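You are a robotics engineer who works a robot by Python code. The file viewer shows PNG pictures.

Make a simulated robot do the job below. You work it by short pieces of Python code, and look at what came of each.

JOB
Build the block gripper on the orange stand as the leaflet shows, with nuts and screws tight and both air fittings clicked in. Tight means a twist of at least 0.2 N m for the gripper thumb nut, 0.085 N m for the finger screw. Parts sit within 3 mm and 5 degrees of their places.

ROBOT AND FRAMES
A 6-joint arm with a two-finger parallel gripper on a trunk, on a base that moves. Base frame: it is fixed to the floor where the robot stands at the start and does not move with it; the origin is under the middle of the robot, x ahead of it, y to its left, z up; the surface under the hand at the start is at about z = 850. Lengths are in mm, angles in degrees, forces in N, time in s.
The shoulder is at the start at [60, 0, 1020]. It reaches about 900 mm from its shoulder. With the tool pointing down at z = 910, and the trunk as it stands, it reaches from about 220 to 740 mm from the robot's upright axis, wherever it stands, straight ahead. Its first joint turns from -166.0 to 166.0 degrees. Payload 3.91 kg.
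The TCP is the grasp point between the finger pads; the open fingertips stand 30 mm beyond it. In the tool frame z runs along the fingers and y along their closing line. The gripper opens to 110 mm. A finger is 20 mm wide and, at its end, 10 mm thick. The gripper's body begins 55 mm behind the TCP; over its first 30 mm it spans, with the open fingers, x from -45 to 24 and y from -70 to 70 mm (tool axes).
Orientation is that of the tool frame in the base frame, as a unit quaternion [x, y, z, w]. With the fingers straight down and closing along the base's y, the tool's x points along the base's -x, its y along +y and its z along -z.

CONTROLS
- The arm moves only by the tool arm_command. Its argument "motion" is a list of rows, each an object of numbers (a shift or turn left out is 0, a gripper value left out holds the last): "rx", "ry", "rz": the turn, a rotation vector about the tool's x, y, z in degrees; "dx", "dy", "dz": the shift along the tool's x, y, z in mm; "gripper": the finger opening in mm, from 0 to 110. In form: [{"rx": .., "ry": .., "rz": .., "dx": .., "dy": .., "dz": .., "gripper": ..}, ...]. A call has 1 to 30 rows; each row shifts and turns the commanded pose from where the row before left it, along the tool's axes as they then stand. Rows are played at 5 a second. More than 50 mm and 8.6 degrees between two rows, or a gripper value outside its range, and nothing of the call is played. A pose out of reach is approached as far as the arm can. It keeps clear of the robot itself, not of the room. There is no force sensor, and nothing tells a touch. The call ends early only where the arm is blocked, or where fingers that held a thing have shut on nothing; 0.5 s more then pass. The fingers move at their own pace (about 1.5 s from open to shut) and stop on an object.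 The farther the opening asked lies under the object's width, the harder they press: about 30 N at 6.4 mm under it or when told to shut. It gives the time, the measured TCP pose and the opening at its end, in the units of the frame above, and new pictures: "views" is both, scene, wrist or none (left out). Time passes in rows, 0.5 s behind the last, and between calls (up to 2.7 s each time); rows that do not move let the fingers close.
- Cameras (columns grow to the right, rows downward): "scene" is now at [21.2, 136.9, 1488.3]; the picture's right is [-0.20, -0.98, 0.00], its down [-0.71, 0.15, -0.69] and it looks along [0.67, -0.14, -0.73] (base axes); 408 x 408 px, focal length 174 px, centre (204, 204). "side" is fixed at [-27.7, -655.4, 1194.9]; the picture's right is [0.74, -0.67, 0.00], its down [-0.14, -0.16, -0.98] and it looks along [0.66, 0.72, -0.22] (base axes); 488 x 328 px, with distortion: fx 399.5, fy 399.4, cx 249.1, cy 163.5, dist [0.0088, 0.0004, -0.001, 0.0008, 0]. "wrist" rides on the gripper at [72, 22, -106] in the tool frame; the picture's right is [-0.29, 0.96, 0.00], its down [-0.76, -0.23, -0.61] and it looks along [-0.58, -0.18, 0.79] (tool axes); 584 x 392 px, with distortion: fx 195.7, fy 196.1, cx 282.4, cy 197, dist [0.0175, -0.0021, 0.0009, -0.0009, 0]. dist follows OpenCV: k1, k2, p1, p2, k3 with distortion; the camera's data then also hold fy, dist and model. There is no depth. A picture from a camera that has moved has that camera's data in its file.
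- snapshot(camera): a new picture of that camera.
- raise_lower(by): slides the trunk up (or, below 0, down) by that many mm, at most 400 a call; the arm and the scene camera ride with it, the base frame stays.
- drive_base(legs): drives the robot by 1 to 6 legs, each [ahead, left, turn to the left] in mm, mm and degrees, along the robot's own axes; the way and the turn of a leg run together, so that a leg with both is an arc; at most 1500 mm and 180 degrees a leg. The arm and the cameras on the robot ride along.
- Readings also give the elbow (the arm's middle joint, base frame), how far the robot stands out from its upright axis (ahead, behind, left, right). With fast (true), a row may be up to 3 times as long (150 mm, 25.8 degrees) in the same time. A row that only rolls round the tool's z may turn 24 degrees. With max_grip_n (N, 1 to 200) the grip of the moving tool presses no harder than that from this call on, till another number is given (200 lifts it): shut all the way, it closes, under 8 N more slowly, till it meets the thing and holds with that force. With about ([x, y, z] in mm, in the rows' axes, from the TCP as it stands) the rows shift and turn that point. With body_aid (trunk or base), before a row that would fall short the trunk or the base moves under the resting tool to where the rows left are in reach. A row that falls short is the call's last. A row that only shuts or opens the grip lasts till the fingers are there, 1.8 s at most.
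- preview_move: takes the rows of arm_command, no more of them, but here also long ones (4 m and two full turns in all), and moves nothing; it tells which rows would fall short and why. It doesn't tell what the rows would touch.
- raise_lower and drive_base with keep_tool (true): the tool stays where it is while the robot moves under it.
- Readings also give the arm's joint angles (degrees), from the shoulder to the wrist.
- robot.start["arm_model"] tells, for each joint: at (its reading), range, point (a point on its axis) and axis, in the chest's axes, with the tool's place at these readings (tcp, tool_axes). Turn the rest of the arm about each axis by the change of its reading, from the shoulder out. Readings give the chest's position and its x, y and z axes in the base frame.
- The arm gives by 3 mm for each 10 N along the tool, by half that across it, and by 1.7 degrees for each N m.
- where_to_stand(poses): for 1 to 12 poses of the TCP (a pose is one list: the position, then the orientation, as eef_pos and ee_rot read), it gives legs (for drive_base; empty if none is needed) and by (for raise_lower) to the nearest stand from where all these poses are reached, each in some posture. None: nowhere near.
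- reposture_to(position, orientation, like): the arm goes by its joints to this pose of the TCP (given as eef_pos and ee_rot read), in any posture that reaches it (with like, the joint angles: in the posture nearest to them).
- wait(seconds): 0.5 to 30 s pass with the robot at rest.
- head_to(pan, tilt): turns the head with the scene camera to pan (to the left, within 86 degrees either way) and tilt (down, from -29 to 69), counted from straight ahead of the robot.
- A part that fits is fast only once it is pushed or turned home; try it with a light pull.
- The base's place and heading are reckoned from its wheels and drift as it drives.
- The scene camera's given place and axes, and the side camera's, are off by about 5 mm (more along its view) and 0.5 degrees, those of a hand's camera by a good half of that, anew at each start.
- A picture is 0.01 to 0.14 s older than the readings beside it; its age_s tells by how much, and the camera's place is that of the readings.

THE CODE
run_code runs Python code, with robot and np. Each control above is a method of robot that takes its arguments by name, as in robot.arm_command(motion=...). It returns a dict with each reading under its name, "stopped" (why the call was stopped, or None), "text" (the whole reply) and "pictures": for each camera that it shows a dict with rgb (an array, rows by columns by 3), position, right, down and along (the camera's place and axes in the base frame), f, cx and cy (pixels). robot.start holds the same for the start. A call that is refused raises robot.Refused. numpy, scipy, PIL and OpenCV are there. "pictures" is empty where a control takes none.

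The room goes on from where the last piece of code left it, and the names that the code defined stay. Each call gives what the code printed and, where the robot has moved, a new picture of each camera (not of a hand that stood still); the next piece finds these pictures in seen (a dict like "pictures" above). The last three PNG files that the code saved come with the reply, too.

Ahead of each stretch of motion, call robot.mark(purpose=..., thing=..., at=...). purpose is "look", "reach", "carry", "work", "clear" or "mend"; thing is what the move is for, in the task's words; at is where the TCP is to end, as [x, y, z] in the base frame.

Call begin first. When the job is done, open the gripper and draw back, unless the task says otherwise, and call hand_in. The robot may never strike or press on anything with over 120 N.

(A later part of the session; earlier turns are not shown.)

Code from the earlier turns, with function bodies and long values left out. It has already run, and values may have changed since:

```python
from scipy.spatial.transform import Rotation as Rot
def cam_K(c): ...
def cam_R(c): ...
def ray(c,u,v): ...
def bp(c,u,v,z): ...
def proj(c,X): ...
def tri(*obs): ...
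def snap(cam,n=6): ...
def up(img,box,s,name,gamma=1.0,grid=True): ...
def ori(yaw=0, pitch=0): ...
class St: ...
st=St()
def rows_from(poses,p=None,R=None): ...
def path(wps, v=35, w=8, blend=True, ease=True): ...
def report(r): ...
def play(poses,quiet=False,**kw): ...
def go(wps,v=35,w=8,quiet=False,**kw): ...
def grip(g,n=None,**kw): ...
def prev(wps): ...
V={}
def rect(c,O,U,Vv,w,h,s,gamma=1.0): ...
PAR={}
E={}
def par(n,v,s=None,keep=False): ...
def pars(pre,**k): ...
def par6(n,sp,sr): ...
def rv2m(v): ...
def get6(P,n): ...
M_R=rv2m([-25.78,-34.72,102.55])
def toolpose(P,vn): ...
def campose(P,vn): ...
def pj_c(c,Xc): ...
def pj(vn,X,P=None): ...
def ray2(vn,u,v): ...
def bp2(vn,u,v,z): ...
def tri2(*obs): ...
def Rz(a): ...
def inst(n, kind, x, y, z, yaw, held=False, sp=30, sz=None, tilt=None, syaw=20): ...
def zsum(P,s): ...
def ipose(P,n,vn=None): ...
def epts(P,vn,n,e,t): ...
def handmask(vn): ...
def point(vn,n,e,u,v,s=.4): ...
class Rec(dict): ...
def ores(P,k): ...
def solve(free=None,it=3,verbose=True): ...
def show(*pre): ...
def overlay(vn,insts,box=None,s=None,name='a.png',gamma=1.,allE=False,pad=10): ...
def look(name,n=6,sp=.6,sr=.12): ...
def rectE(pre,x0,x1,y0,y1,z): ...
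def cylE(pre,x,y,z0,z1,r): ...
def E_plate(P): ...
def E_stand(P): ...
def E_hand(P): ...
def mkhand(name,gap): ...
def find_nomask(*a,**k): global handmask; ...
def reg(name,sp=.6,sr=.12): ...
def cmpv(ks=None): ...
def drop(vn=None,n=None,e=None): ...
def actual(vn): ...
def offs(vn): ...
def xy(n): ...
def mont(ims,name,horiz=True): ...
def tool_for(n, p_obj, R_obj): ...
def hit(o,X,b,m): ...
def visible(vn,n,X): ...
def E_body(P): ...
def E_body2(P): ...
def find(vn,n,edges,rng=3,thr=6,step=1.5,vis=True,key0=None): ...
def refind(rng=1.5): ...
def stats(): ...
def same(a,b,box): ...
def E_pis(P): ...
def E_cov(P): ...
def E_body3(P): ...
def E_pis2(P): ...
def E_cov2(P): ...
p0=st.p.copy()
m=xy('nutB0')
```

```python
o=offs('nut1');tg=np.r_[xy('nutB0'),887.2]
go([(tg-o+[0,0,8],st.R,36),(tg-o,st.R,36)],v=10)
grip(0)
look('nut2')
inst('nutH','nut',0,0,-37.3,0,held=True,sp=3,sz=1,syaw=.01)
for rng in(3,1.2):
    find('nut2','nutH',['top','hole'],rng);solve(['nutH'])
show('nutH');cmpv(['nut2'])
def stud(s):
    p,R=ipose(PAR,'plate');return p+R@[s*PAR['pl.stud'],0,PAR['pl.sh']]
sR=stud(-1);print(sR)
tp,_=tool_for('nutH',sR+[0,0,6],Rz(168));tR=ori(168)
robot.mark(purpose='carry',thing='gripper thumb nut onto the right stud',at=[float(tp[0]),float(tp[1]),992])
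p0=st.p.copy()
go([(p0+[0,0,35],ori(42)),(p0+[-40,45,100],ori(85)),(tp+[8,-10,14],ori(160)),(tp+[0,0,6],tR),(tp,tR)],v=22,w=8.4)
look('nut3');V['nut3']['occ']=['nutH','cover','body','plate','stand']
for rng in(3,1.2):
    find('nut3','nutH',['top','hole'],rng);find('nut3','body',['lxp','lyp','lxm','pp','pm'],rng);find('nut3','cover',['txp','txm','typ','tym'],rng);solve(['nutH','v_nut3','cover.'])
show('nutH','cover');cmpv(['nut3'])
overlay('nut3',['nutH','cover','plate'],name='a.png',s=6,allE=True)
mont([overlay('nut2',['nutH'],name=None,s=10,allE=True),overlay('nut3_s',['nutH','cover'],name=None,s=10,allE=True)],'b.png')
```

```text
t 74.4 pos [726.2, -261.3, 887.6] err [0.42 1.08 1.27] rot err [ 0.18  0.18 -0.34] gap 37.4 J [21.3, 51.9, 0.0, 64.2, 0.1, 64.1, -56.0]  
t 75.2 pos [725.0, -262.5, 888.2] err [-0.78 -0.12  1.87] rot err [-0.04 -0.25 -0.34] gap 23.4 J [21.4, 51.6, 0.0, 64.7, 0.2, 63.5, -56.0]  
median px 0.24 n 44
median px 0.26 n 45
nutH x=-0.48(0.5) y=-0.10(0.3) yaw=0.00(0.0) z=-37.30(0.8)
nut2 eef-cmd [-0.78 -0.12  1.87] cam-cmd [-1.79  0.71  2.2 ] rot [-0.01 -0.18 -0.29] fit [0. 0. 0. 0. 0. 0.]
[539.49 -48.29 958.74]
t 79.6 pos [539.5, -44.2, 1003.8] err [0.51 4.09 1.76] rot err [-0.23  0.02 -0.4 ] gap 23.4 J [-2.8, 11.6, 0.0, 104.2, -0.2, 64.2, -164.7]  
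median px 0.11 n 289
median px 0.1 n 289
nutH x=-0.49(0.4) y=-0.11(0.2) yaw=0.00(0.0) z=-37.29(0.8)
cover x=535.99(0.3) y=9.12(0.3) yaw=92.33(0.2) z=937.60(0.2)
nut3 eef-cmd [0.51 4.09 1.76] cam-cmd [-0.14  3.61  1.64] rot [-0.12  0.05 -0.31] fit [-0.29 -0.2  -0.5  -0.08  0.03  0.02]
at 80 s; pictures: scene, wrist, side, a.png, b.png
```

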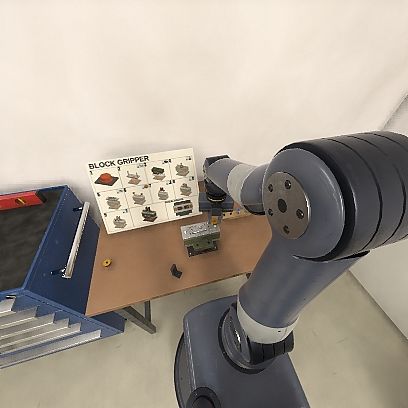

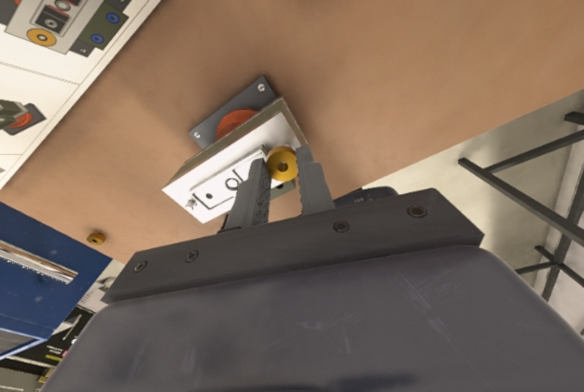

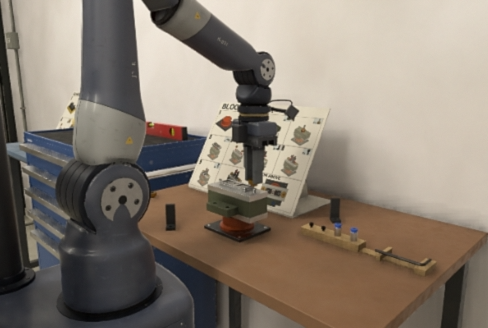

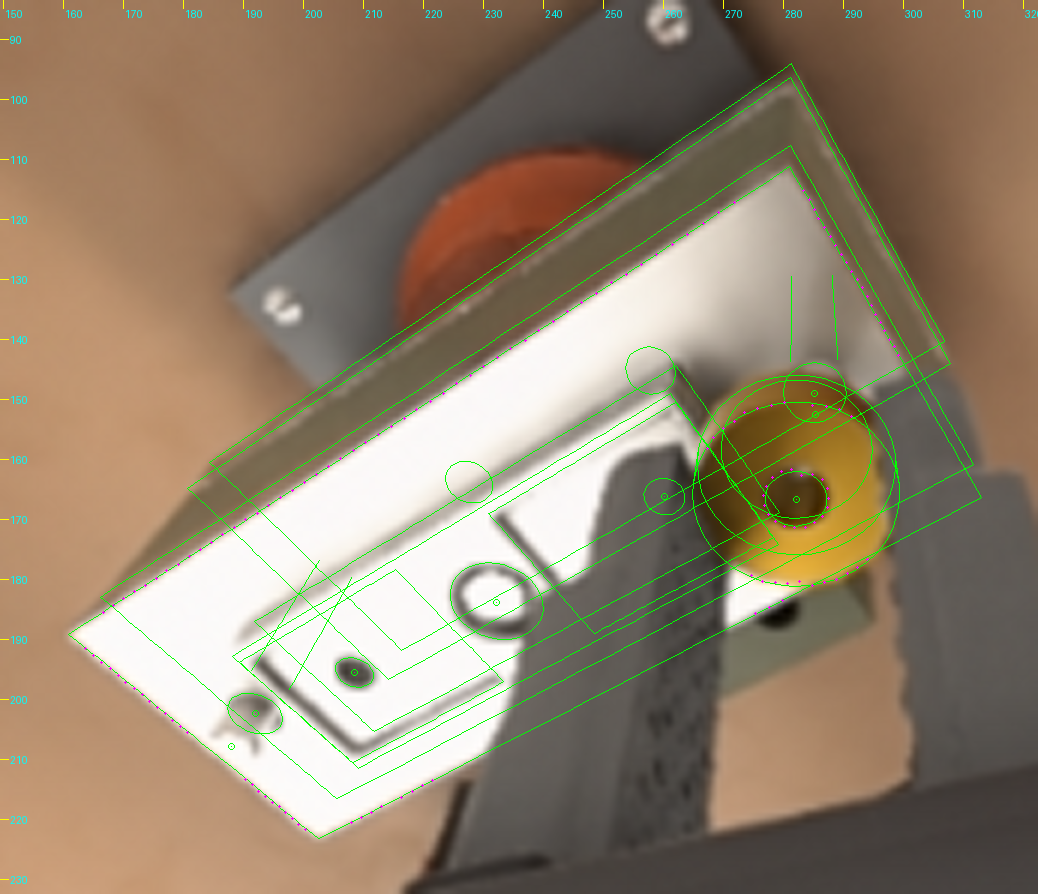

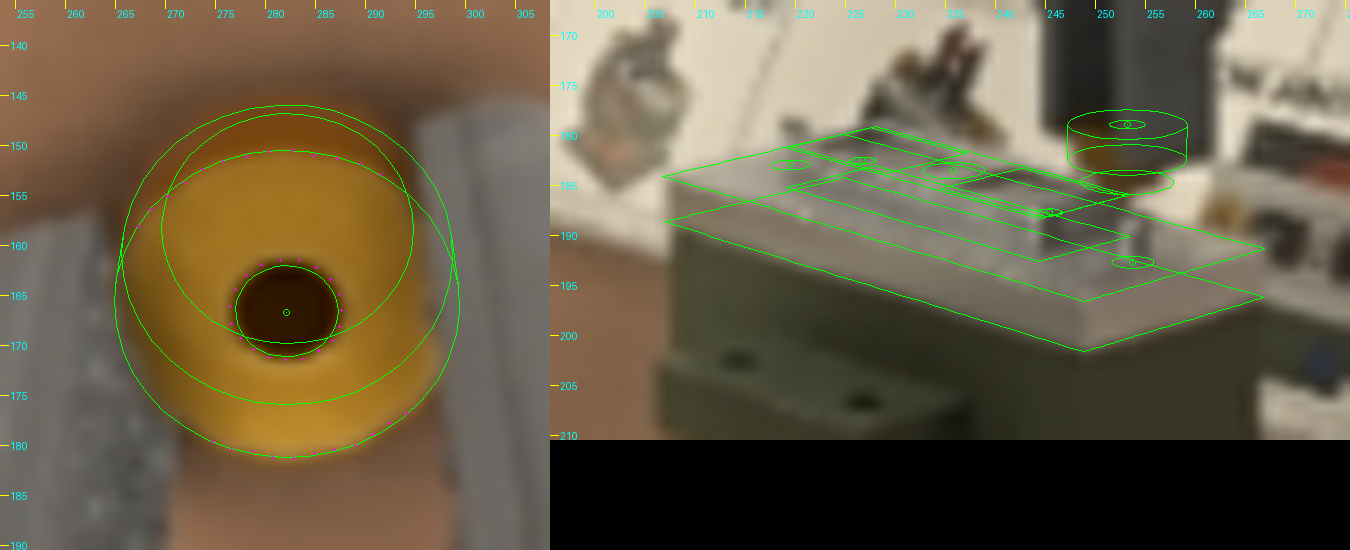

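```python
find('nut3','stand',['top','tym','txp','txm'],2);find('nut3','plate',['tym','txm'],1)
point('nut3','plate','stp',187.6,207.6,.7);point('nut3','cover','spc',208.5,195.4)
find('nut1_s','cover',['txm','typ','bxm','byp'],1.2)
solve();show('plate','body','cover','stand','mount','nutH','nt');cmpv(['nut1','nut3'])
def covpt(x,y,z):
    p,R=ipose(PAR,'cover');return p+R@[x,y,z]
sR=stud(-1);print(sR,covpt(-56.8,0,11))
sR[:2]=.6*sR[:2]+.4*covpt(-56.8,0,11)[:2]
p,R=ipose(PAR,'nutH','nut3');d=sR-p;print(d)
p0=st.p.copy()
go([(p0+[d[0],d[1],-3],st.R),(p0+d+[0,0,1],st.R)],v=4)
look('nut4');V['nut4']['occ']=['nutH','cover','body','plate','stand']
def locate(v,rngs=(3,1.2),extra=None):
    for rng in rngs:
        find(v,'body',['lxp','lyp','lxm','pp','pm'],rng);find(v,'cover',['txp','txm','typ','tym'],rng);find(v,'stand',['tym','txp','txm','typ'],min(rng,2))
        solve(['v_'+v],verbose=False)
    cmpv([v])
locate('nut4');print(ipose(PAR,'nutH','nut4')[0]-sR)
mont([overlay('nut4',['nutH','cover'],name=None,s=5),overlay('nut4_s',['nutH','plate'],name=None,s=10,allE=True,box=(235,165,275,205))],'b.png')
```

```text
median px 0.16 n 7857
plate x=537.33(0.2) y=8.32(0.2) yaw=92.58(0.2)
body x=536.72(0.2) y=9.30(0.2) yaw=92.35(0.1) z=901.93(0.5)
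cover x=536.25(0.3) y=9.38(0.3) yaw=92.33(0.2) z=937.71(0.5)
stand x=537.08(0.2) y=8.71(0.2) yaw=92.63(0.1)
mount x=-4.26(0.2) y=-0.43(0.2) z=1.72(0.4) a=0.27(0.1) b=-0.08(0.1) c=0.01(0.1)
nutH x=-0.32(0.5) y=-0.17(0.2) yaw=-0.00(0.0) z=-37.75(0.8)
nt R=12.82(0.1) H=12.99(0.3) r=4.16(0.1) rb=10.00(2.0) hb=5.00(2.0)
nut1 eef-cmd [-0.83  1.35  0.  ] cam-cmd [-2.76  0.37  0.62] rot [ 0.04  0.16 -0.3 ] fit [ 0.67 -0.27  0.26 -0.01 -0.02 -0.  ]
nut3 eef-cmd [0.51 4.09 1.76] cam-cmd [-0.14  3.61  1.64] rot [-0.12  0.05 -0.31] fit [-0.04 -0.08 -0.2  -0.03 -0.08  0.02]
[539.89 -48.42 958.89] [538.55 -47.37 948.71]
[ 0.17 -3.25 -6.85]
t 81.3 pos [540.6, -49.0, 998.7] err [1.43 2.53 2.51] rot err [-0.22  0.14  0.29] gap 23.4 J [-1.9, 12.2, 0.0, 104.7, -0.2, 63.2, -166.0]  
nut4 eef-cmd [1.43 2.53 2.51] cam-cmd [-0.73  0.45  1.05] rot [-0.21  0.15  0.06] fit [ 0.67  1.34  0.53  0.1  -0.13  0.03]
[ 0.08 -1.72  1.14]
at 81 s; pictures: scene, wrist, side, b.png
```

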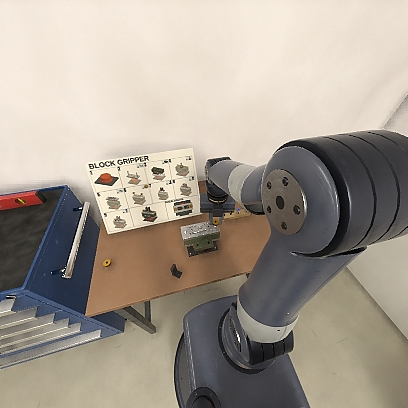

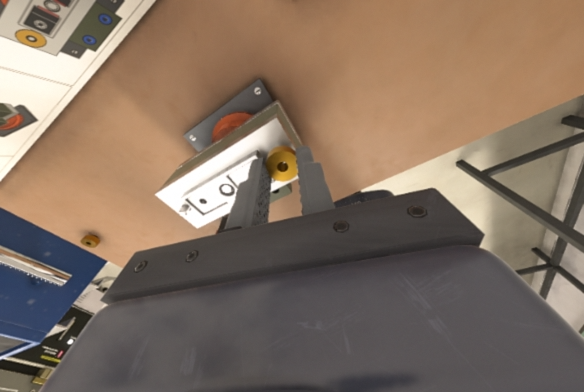

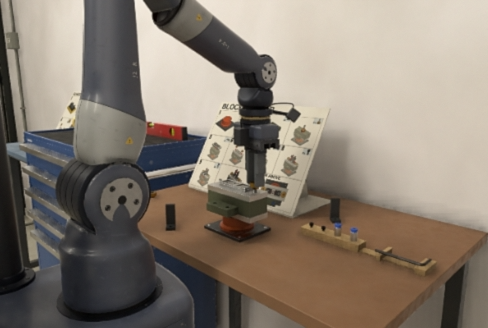

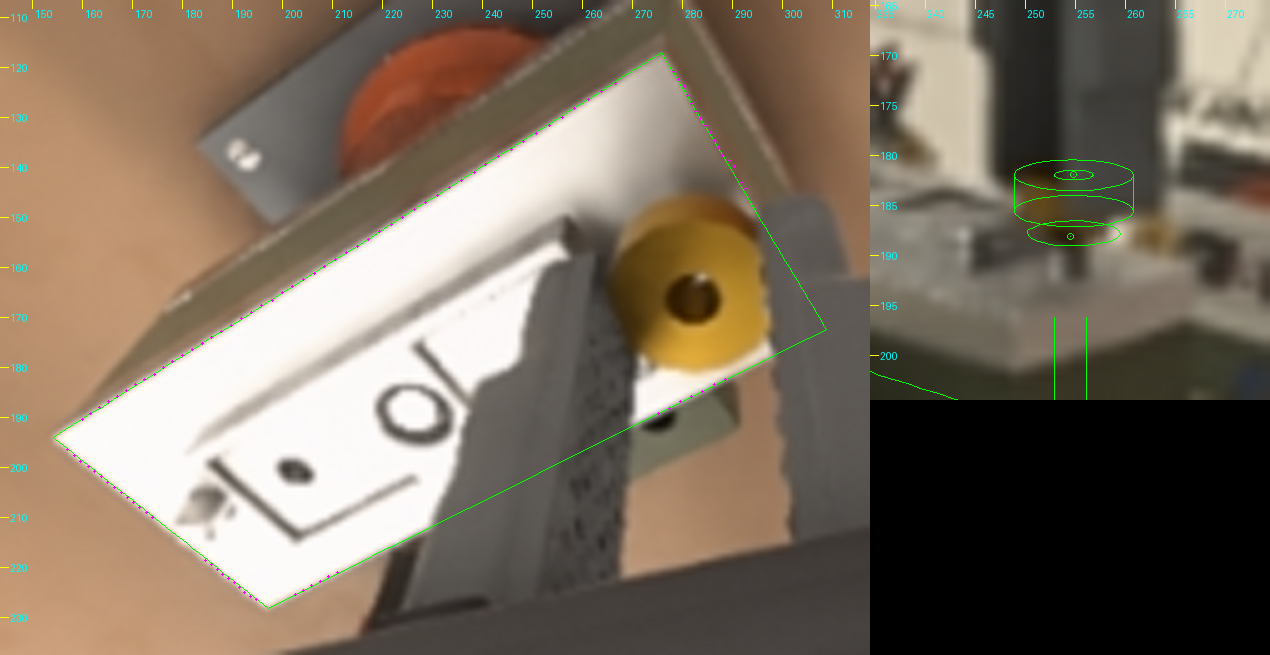

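```python
p0=st.p.copy()
play([(p0+[0,1.5,0],st.R,None),(p0+[0,1.5,-2],st.R,None),(p0+[0,1.5,-4.5],st.R,None)])
OC=['cover','body','plate','stand']
def nutlook(v,n='nutH',ref=None,name='b.png',box=(235,165,275,205)):
    look(v);V[v]['occ']=[n]+OC;locate(v)
    n2=n+'_'+v;inst(n2,'nut',PAR[n+'.x'],PAR[n+'.y'],PAR[n+'.z'],0,held=True,sp=2,sz=.01,syaw=.01)
    for rng in(3,1.2): find(v,n2,['top','hole'],rng,vis=False);solve([n2],verbose=False)
    show(n2);drop(n=n2)
    print('nut-ref',ipose(PAR,n,v)[0]-(sR if ref is None else ref),'tcp',actual(v)[0],'offs',offs(v))
    mont([overlay(v,[n,'cover'],name=None,s=5,box=(200,90,360,220),allE=True),overlay(v+'_s',[n],name=None,s=14,allE=True,box=box)],name)
nutlook('nut5')
```

```text
t 82.2 pos [541.0, -48.8, 993.3] err [1.83 1.23 1.61] rot err [-0.1   0.13  0.29] gap 23.4 J [-2.0, 12.6, 0.0, 105.2, 0.0, 62.3, -166.0]  
nut5 eef-cmd [1.83 1.23 1.61] cam-cmd [-0.26  1.27 -0.09] rot [-0.06  0.12  0.2 ] fit [-0.19  0.54  1.12 -0.   -0.05 -0.04]
nutH_nut5 x=-0.35(0.1) y=-0.14(0.2) yaw=-0.00(0.0) z=-37.75(0.0)
nut-ref [-0.34 -0.16 -3.92] tcp [538.71 -48.22 992.72] offs [-0.45  1.81  1.03]
at 82 s; pictures: scene, wrist, side, b.png
```

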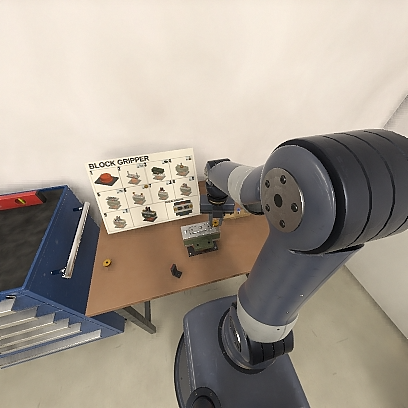

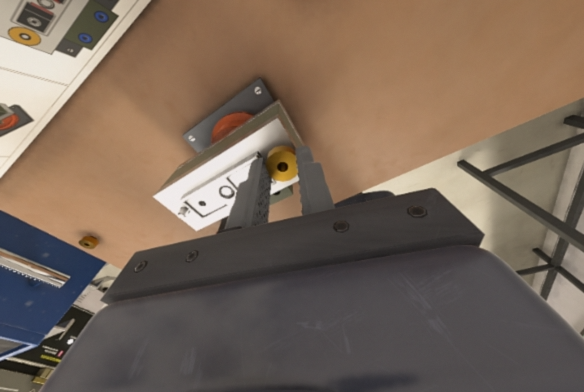

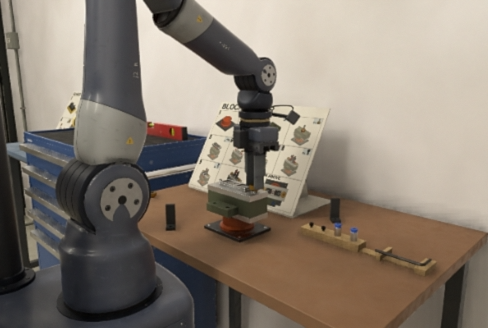

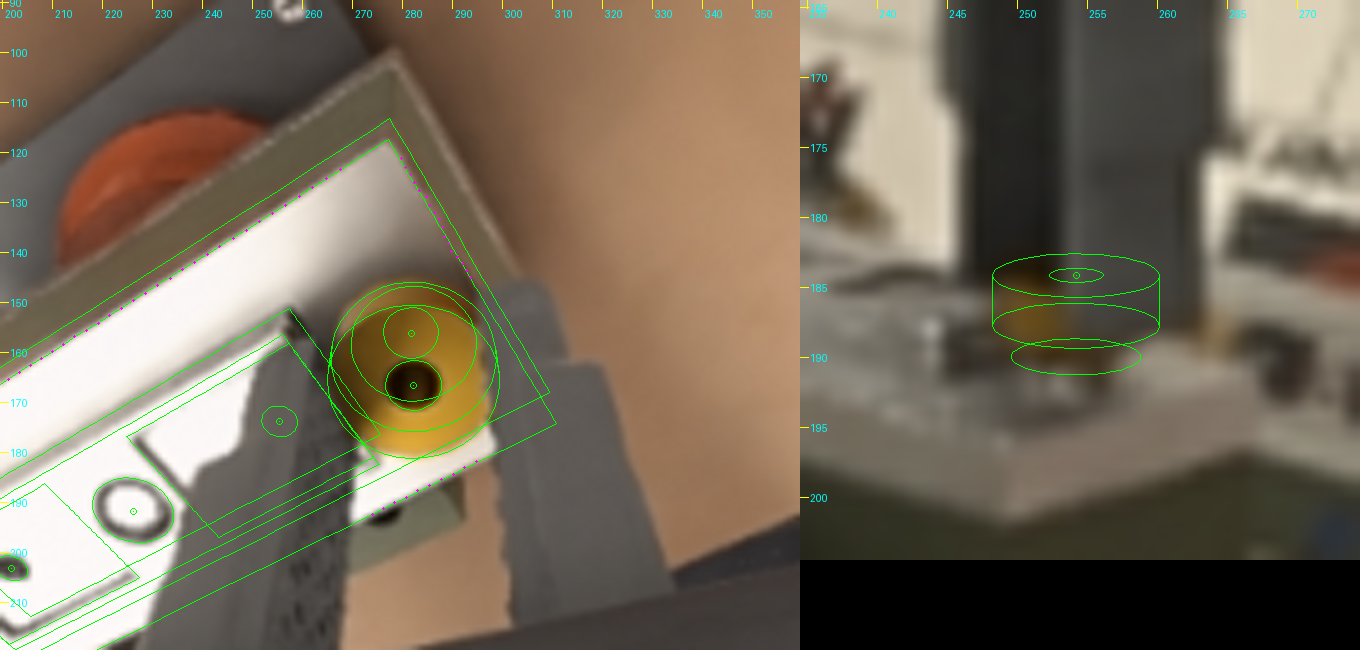

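```python
def yaw_of(R): 
    x=-R.as_matrix()[:,0];return np.degrees(np.arctan2(x[1],x[0]))
def rollposes(p,R,ang,w=20,g=None):
    # ang>0: clockwise seen from above (roll about tool z)
    n=int(np.ceil(abs(ang)/w+.9)) if abs(ang)>2*w else int(np.ceil(abs(ang)/w));sp=np.ones(n)
    if abs(ang)>2*w: sp[0]=.6;sp[-1]=.5
    return [(np.array(p,float),R*Rot.from_euler('z',a,degrees=True),g) for a in np.cumsum(sp)/sp.sum()*ang]
def rows_from(poses,p=None,R=None):
    p=st.p if p is None else p; R=st.R if R is None else R
    rows=[]
    for q,Q,g in poses:
        d=R.inv().apply(np.array(q,float)-p); rv=(R.inv()*Q).as_rotvec(degrees=True)
        r={k:float(v) for k,v in dict(dx=d[0],dy=d[1],dz=d[2],rx=rv[0],ry=rv[1],rz=rv[2]).items() if abs(v)>1e-6}
        if g is not None: r['gripper']=float(g)
        rows.append(r or {'dx':0.}); p=np.array(q,float);R=Q
    return rows
robot.mark(purpose='work',thing='screw the right gripper thumb nut down',at=[539,-48,989])
p1=st.p+[0.2,0,-2]
play([(p1,st.R,None)]+rollposes(p1,st.R,330,20))
nutlook('nut6')
```

```text
t 86.3 pos [538.9, -47.5, 991.3] err [-0.47  2.53  1.61] rot err [0.21 0.15 0.3 ] gap 23.4 J [-1.7, 12.8, 0.0, 105.3, 0.2, 62.1, 163.4]  
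nut6 eef-cmd [-0.47  2.53  1.61] cam-cmd [-0.14  0.44  1.27] rot [0.22 0.2  0.29] fit [-0.47  1.01  0.39 -0.01 -0.05  0.07]
nutH_nut6 x=-0.36(0.1) y=-0.21(0.2) yaw=-0.00(0.0) z=-37.75(0.0)
nut-ref [-0.45 -0.19 -5.28] tcp [538.76 -48.59 991.36] offs [-0.61  1.45  1.67]
at 86 s; pictures: scene, wrist, side, b.png
```

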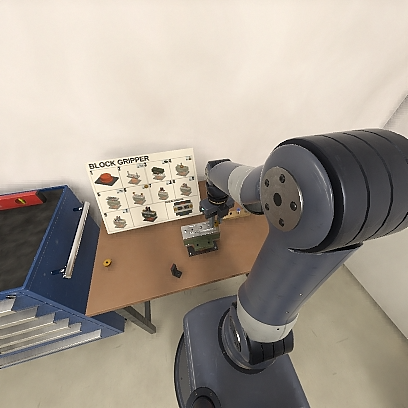

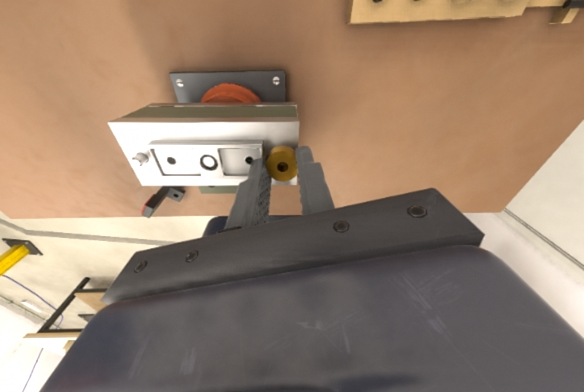

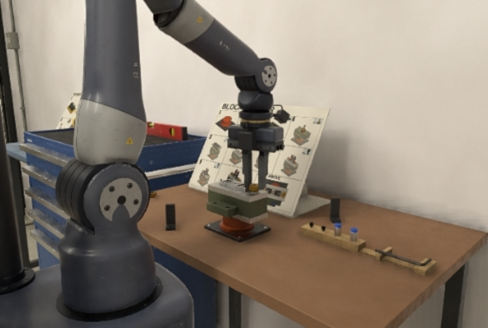

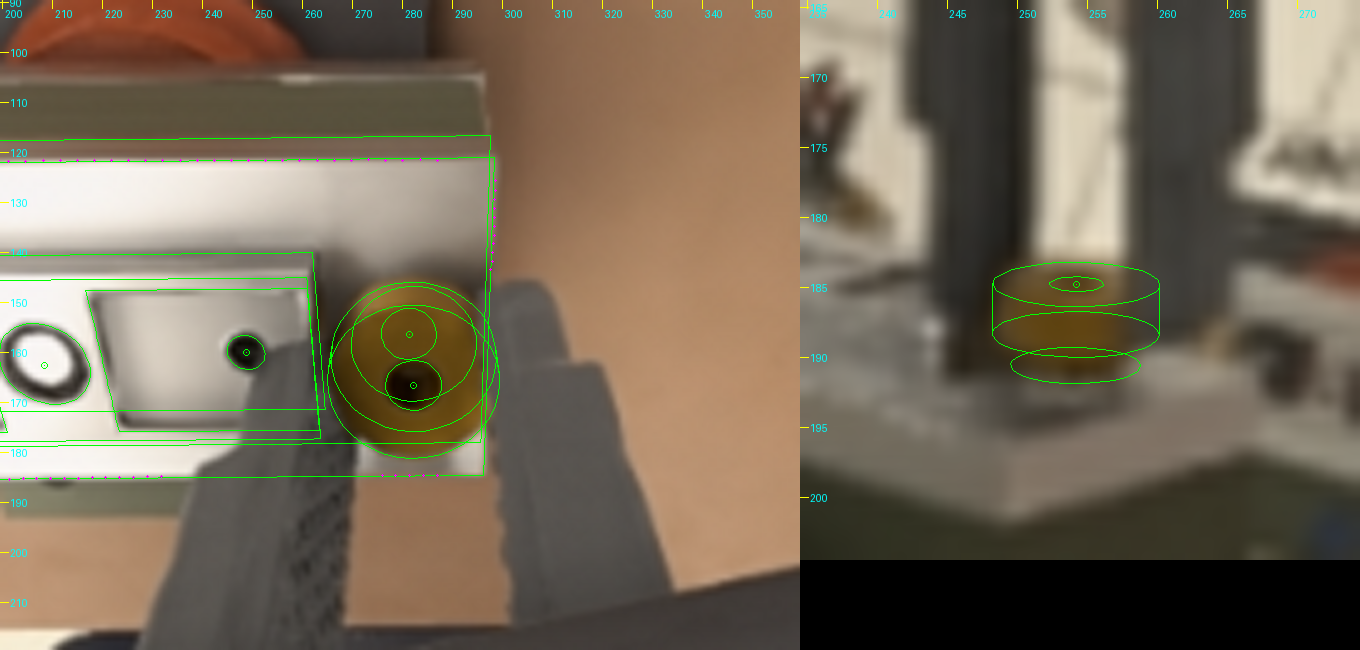

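```python
play([(st.p,st.R,34)]+rollposes(st.p,st.R,-330,24))
look('nut7');V['nut7']['occ']=OC;locate('nut7')
inst('nutR','nut',sR[0]-.3,sR[1]-.2,953.6,0,sp=.3,sz=4,syaw=.01)
for rng in(3,1.2): find('nut7','nutR',['top','hole'],rng,vis=False);solve(['nutR'],verbose=False)
show('nutR')
mont([overlay('nut7',['nutR','cover'],name=None,s=5,box=(200,90,360,220),allE=True),overlay('nut7_s',['nutR'],name=None,s=14,allE=True,box=(235,165,275,205))],'a.png')
assert PAR['nutR.z']>951.5
grip(0)
p1=st.p+[0,0,-.6]
play([(p1,st.R,None)]+rollposes(p1,st.R,330,20))
nutlook('nut8')
```

```text
t 90.3 pos [540.5, -47.0, 990.4] err [1.13 3.03 0.71] rot err [-0.25 -0.2   0.07] gap 34.1 J [-2.0, 12.9, 0.0, 105.3, -0.2, 61.7, -165.9]  
nut7 eef-cmd [1.13 3.03 0.71] cam-cmd [0.74 0.37 1.19] rot [-0.11 -0.04  0.03] fit [ 0.03  1.2   0.01 -0.08 -0.07 -0.  ]
nutR x=539.00(0.3) y=-48.30(0.2) yaw=0.00(0.0) z=953.92(0.6)
t 90.8 pos [539.2, -47.1, 990.1] err [-0.17  2.93  0.41] rot err [-0.24 -0.09  0.07] gap 24.5 J [-2.2, 12.9, 0.0, 105.5, -0.2, 61.7, -165.8]  
t 95.0 pos [539.7, -47.2, 990.0] err [0.33 2.83 0.91] rot err [ 0.24 -0.08 -0.05] gap 23.3 J [-1.8, 12.9, 0.0, 105.4, 0.3, 61.6, 163.9]  
nut8 eef-cmd [0.33 2.83 0.91] cam-cmd [0.79 0.94 0.76] rot [ 0.09 -0.04 -0.13] fit [-0.96  1.32  0.98 -0.07 -0.25  0.14]
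nutH_nut8 x=1.26(0.1) y=-0.28(0.2) yaw=0.00(0.0) z=-37.75(0.0)
nut-ref [ 0.29  0.49 -5.81] tcp [539.2  -47.78 990.83] offs [-0.17  2.26  1.74]
at 95 s; pictures: scene, wrist, side, a.png, b.png
```

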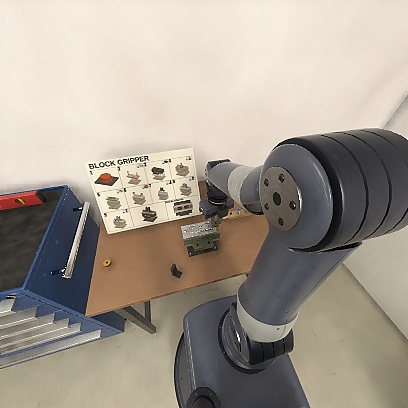

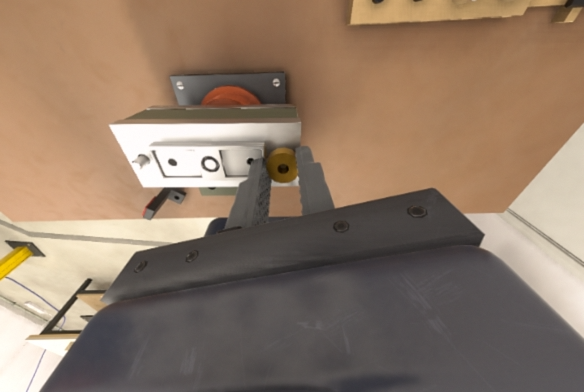

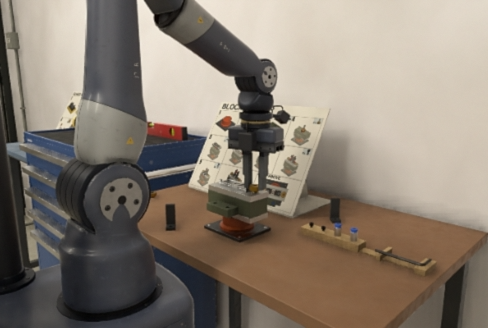

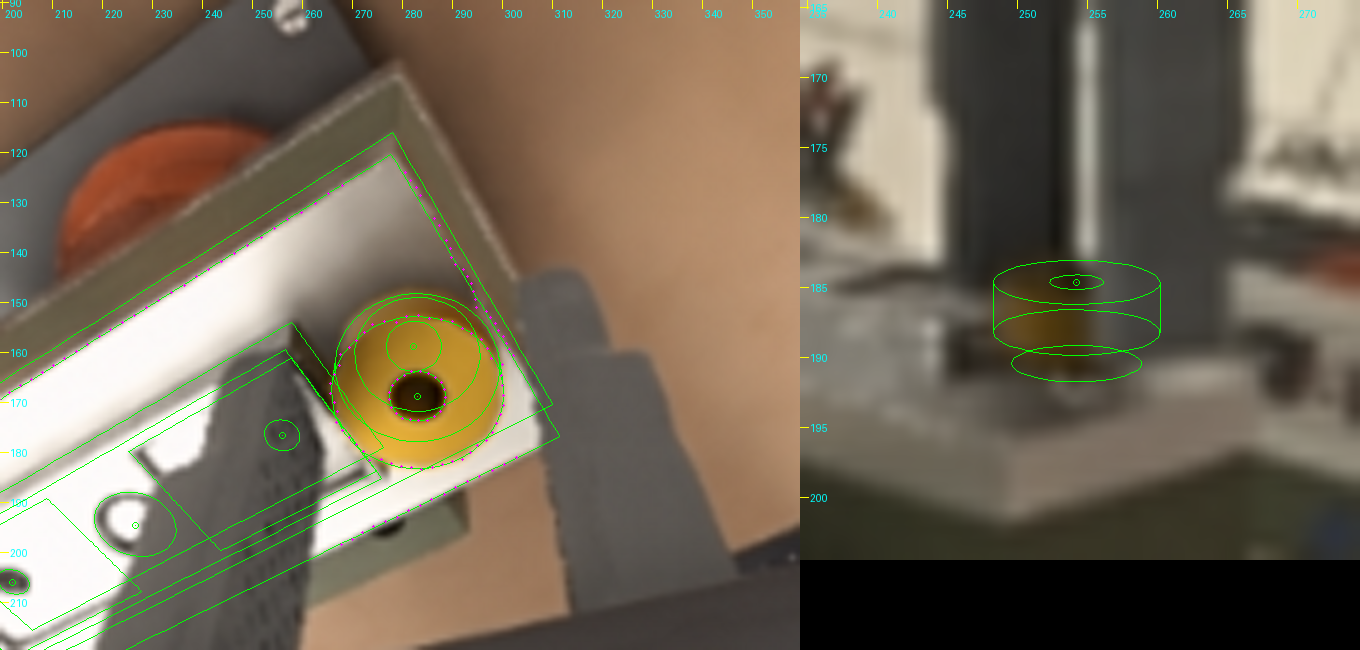

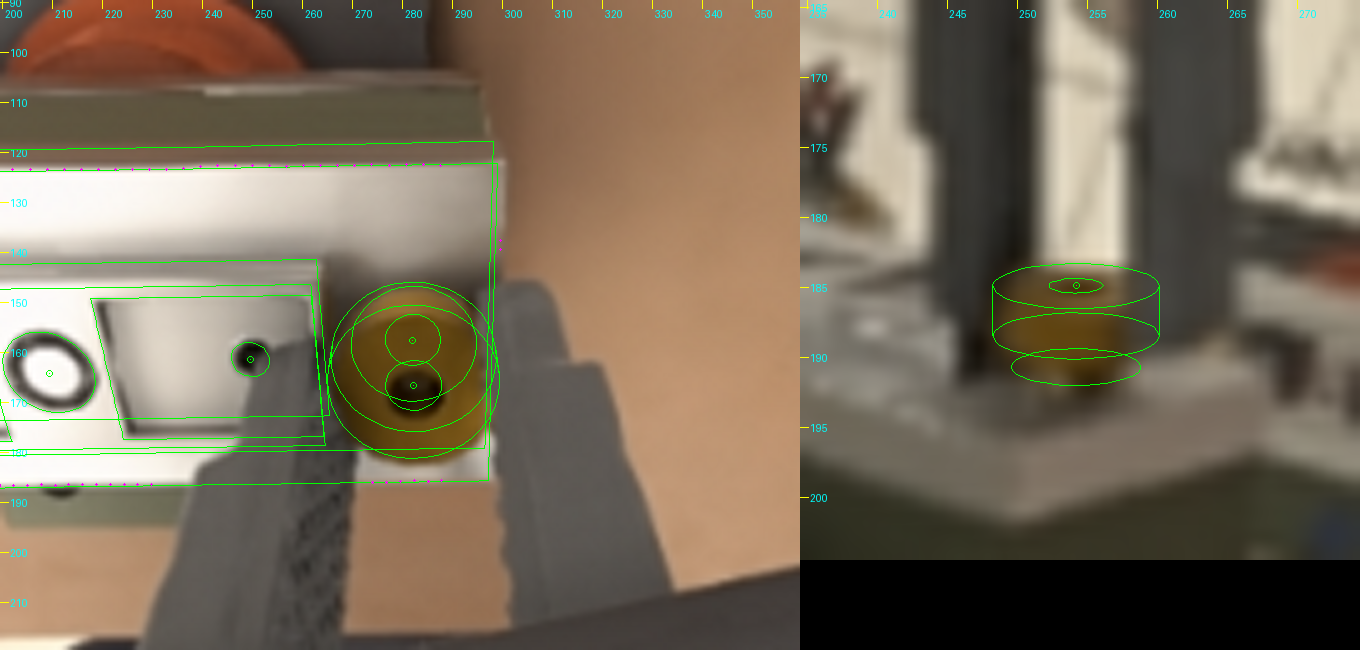

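```python
def stroke(v,dp=(0,0,0),ang=330,g=33,w=20):
    p1=st.p+np.array(dp,float)
    play([(p1,st.R,g)]+rollposes(p1,st.R,-ang,24),quiet=True)
    look(v+'o');V[v+'o']['occ']=OC
    play([(st.p,st.R,0)]+rollposes(st.p,st.R,ang,w))
    look(v);V[v]['occ']=OC
    locate(v+'o');locate(v);print('tcp',actual(v+'o')[0],actual(v)[0])
def strip(vs,name,box=(240,172,270,202),wb=(255,140,310,190)):
    mont([mont([up(V[v]['rgb'],wb,6,None,.7),up(V[v+'_s']['rgb'],box,11,None,.7)],None,False) for v in vs],name)
stroke('nut9',(0,0,.3));stroke('nut10')
strip(['nut8','nut9o','nut9','nut10o','nut10'],'a.png')
```

```text
t 103.4 pos [542.1, -47.7, 990.7] err [2.73 2.33 1.31] rot err [ 0.15 -0.21 -0.28] gap 23.1 J [-1.9, 12.9, 0.0, 105.4, 0.2, 61.6, 164.2]  
nut9o eef-cmd [-0.07  2.63  0.71] cam-cmd [0.66 1.12 0.03] rot [-0.36 -0.13  0.12] fit [-0.58 -0.17  0.62  0.07 -0.03  0.05]
nut9 eef-cmd [2.73 2.33 1.31] cam-cmd [-0.48  0.44  1.39] rot [ 0.08  0.06 -0.21] fit [ 0.11  1.92 -0.74 -0.06 -0.07  0.07]
tcp [539.45 -49.09 990.04] [538.99 -47.67 990.03]
t 111.9 pos [540.8, -47.5, 990.2] err [1.43 2.53 0.81] rot err [ 0.24 -0.08 -0.51] gap 24.7 J [-1.8, 12.9, 0.0, 105.4, 0.3, 61.7, 164.1]  
nut10o eef-cmd [1.03 2.13 1.31] cam-cmd [-0.42  0.55  2.14] rot [ 0.02  0.01 -0.35] fit [-0.47  0.96 -0.27 -0.21 -0.29  0.01]
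nut10 eef-cmd [1.43 2.53 0.81] cam-cmd [0.77 0.64 2.04] rot [ 0.13  0.03 -0.37] fit [-1.    1.46 -0.6  -0.13 -0.27  0.19]
tcp [538.48 -48.53 991.26] [539.14 -47.94 990.83]
at 112 s; pictures: scene, wrist, side, a.png
```

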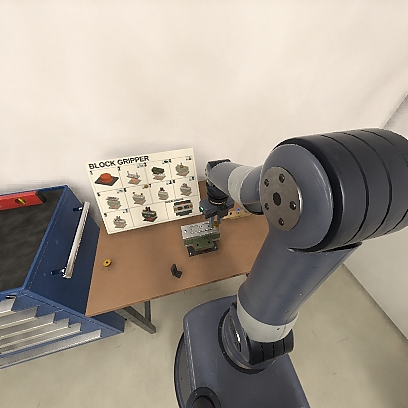

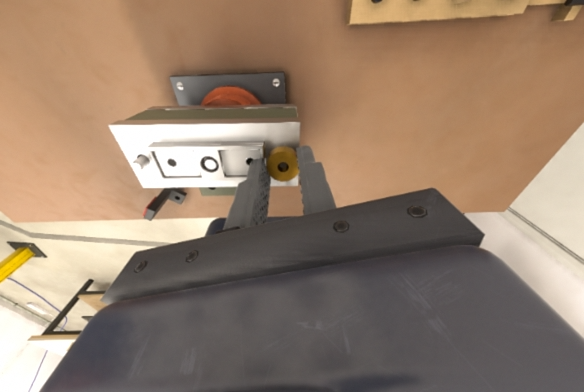

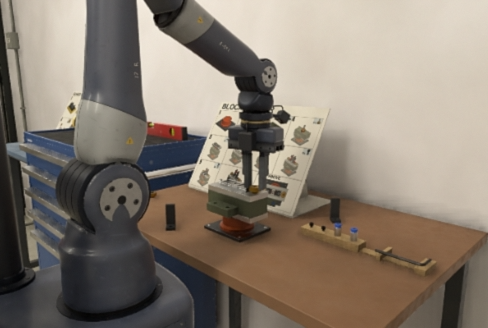

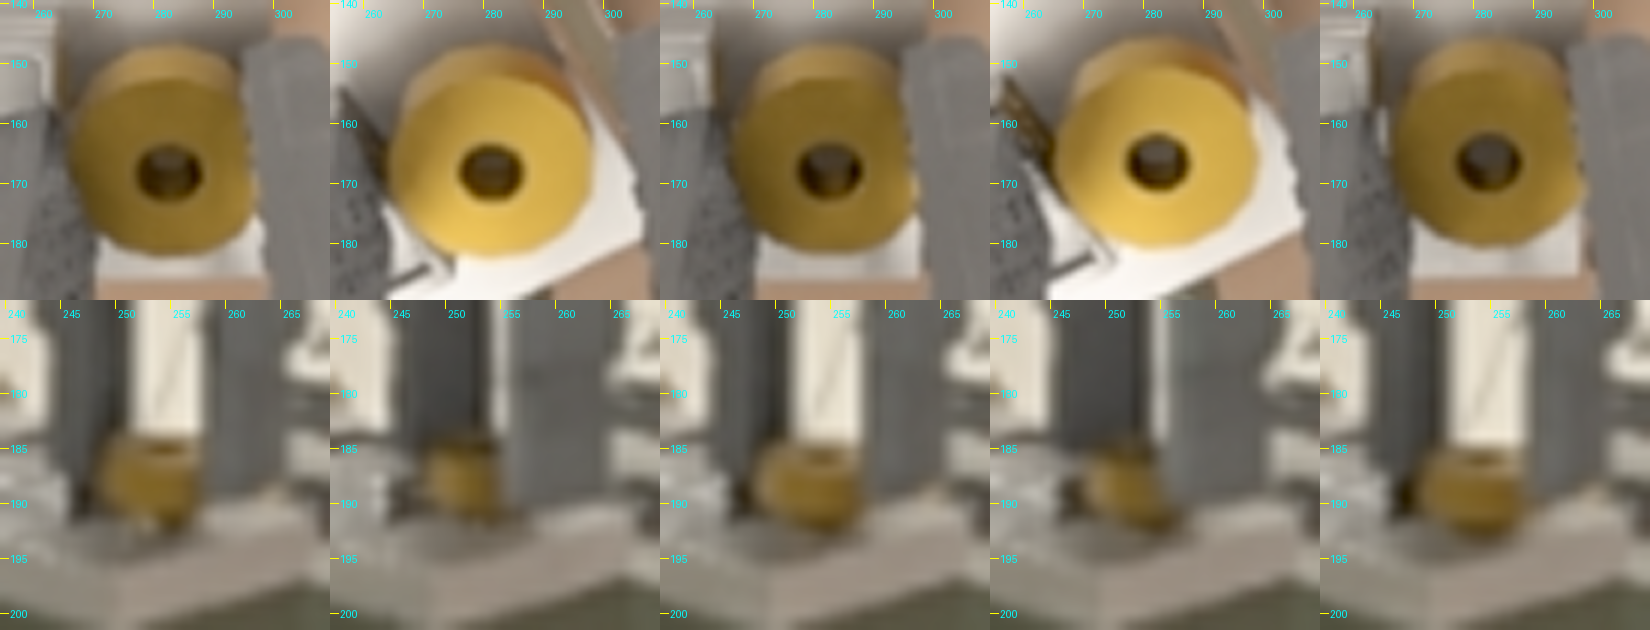

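```python
def topedge(v,cols,r0,r1):
    a=(V[v+'_s']['rgb'][r0:r1,cols[0]:cols[1],2]/255.)**1.6;a=a.mean(1);hi=a[:2].mean();lo=a[-1]
    return r0-.5+((a-lo)/(hi-lo)).clip(0,1.1).sum(),np.round(a,2)
for v in('nut6','nut8','nut9','nut10'): print(v,topedge(v,(253,257),180,189))
for z in(953.9,948.7): print(z,pj('nut10_s',[[539+8.6,-48.3+9.5,z+13]]))
for v in('nut3','nut5','nut6','nut7','nut8','nut9o','nut9','nut10o','nut10'):
    c=V[v];R=actual(v)[1];print(v,Rot.from_matrix(R@c['cmdR'].T).as_rotvec(degrees=True),c['J'][0]+c['J'][6])
mont([overlay(v,['cover','stand'],name=None,s=4,box=(100,60,320,200)) for v in('nut6','nut10')],'a.png')
```

```text
nut6 (np.float64(183.2839743564931), array([0.56, 0.58, 0.55, 0.32, 0.09, 0.05, 0.05, 0.02, 0.02]))
nut8 (np.float64(183.85287636295465), array([0.56, 0.57, 0.57, 0.51, 0.17, 0.03, 0.06, 0.03, 0.02]))
nut9 (np.float64(184.3580216155033), array([0.56, 0.57, 0.57, 0.56, 0.35, 0.1 , 0.04, 0.05, 0.02]))
nut10 (np.float64(184.98114697945164), array([0.56, 0.56, 0.56, 0.58, 0.57, 0.18, 0.05, 0.07, 0.03]))
953.9 [[254.17 183.1 ]]
948.7 [[254.16 185.4 ]]
nut3 [-0.15 -0.03 -0.29] -167.5
nut5 [-0.07  0.07  0.16] -168.0
nut6 [0.21 0.16 0.36] 161.70000000000002
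nut7 [-0.19 -0.11  0.03] -167.9
nut8 [ 0.02 -0.29  0.01] 162.1
nut9o [-0.28 -0.16  0.17] -167.9
nut9 [ 0.02 -0.01 -0.14] 162.29999999999998
nut10o [-0.19 -0.28 -0.33] -167.5
nut10 [ 0.   -0.24 -0.18] 162.29999999999998
at 112 s; pictures: a.png
```

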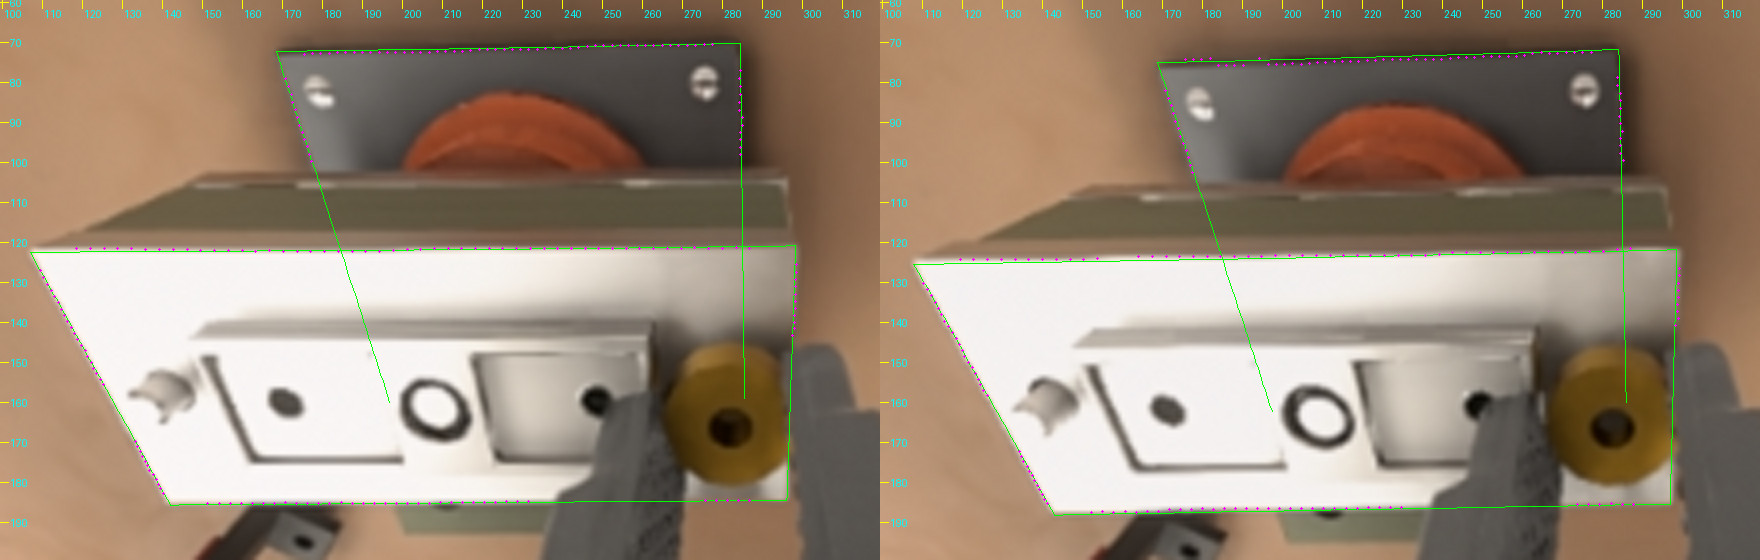

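```python
def yawerr(r=None):
    r=r or st.last;c=snap('wrist',1);Rc=cam_R(c).T@M_R.T
    a=Rot.from_matrix(Rc@st.R.as_matrix().T).as_rotvec(degrees=True)[2];b=(Rot.from_quat(r['ee_rot'])*st.R.inv()).as_rotvec(degrees=True)[2]
    return (a+b)/2
p1=st.p+[0,0,-.8]
play([(p1,st.R,33)]+rollposes(p1,st.R,-330,24))
look('nut11o');V['nut11o']['occ']=OC;locate('nut11o');print(actual('nut11o')[0])
assert actual('nut11o')[0][2]>989
vs=[]
for i in range(3):
    play(([(st.p,st.R,0)] if i==0 else [])+rollposes(st.p,st.R,110,18))
    v='nut11_%d'%i;look(v);vs.append(v);e=yawerr();print('yawerr',e)
    if e>.7: break
if len(vs)==3: print(topedge(vs[-1],(253,257),180,189))
strip(['nut10','nut11o']+vs,'a.png')
```

```text
t 116.0 pos [539.8, -47.9, 988.9] err [0.43 2.13 0.31] rot err [ 0.1  -0.13 -0.4 ] gap 32.8 J [-1.9, 12.8, 0.0, 105.6, 0.1, 61.4, -165.8]  
nut11o eef-cmd [0.43 2.13 0.31] cam-cmd [-0.67  1.24  1.88] rot [ 0.07 -0.16 -0.25] fit [ 0.69  0.3  -0.35  0.01 -0.05  0.02]
[539.39 -48.49 990.11]
t 118.6 pos [539.3, -49.7, 990.5] err [-0.07  0.33  1.91] rot err [ 0.13  0.47 -0.61] gap 23.0 J [-1.7, 13.0, 0.0, 105.4, 0.1, 62.0, -55.7]  
yawerr -0.5749031248468996
t 120.7 pos [540.3, -50.1, 990.0] err [ 0.93 -0.07  1.41] rot err [ 0.16 -0.2  -0.05] gap 23.0 J [-1.8, 12.7, 0.0, 105.7, 0.1, 61.2, 53.8]  
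yawerr -0.036602949347954696
t 122.6 pos [539.8, -47.5, 990.7] err [0.43 2.53 2.11] rot err [ 0.    0.   -0.05] gap 24.4 J [-1.9, 12.9, 0.0, 105.5, 0.1, 61.6, 164.0]  
yawerr -0.0005653013525221545
(np.float64(185.10351075603606), array([0.56, 0.56, 0.56, 0.58, 0.56, 0.25, 0.07, 0.07, 0.04]))
at 123 s; pictures: scene, wrist, side, a.png
```

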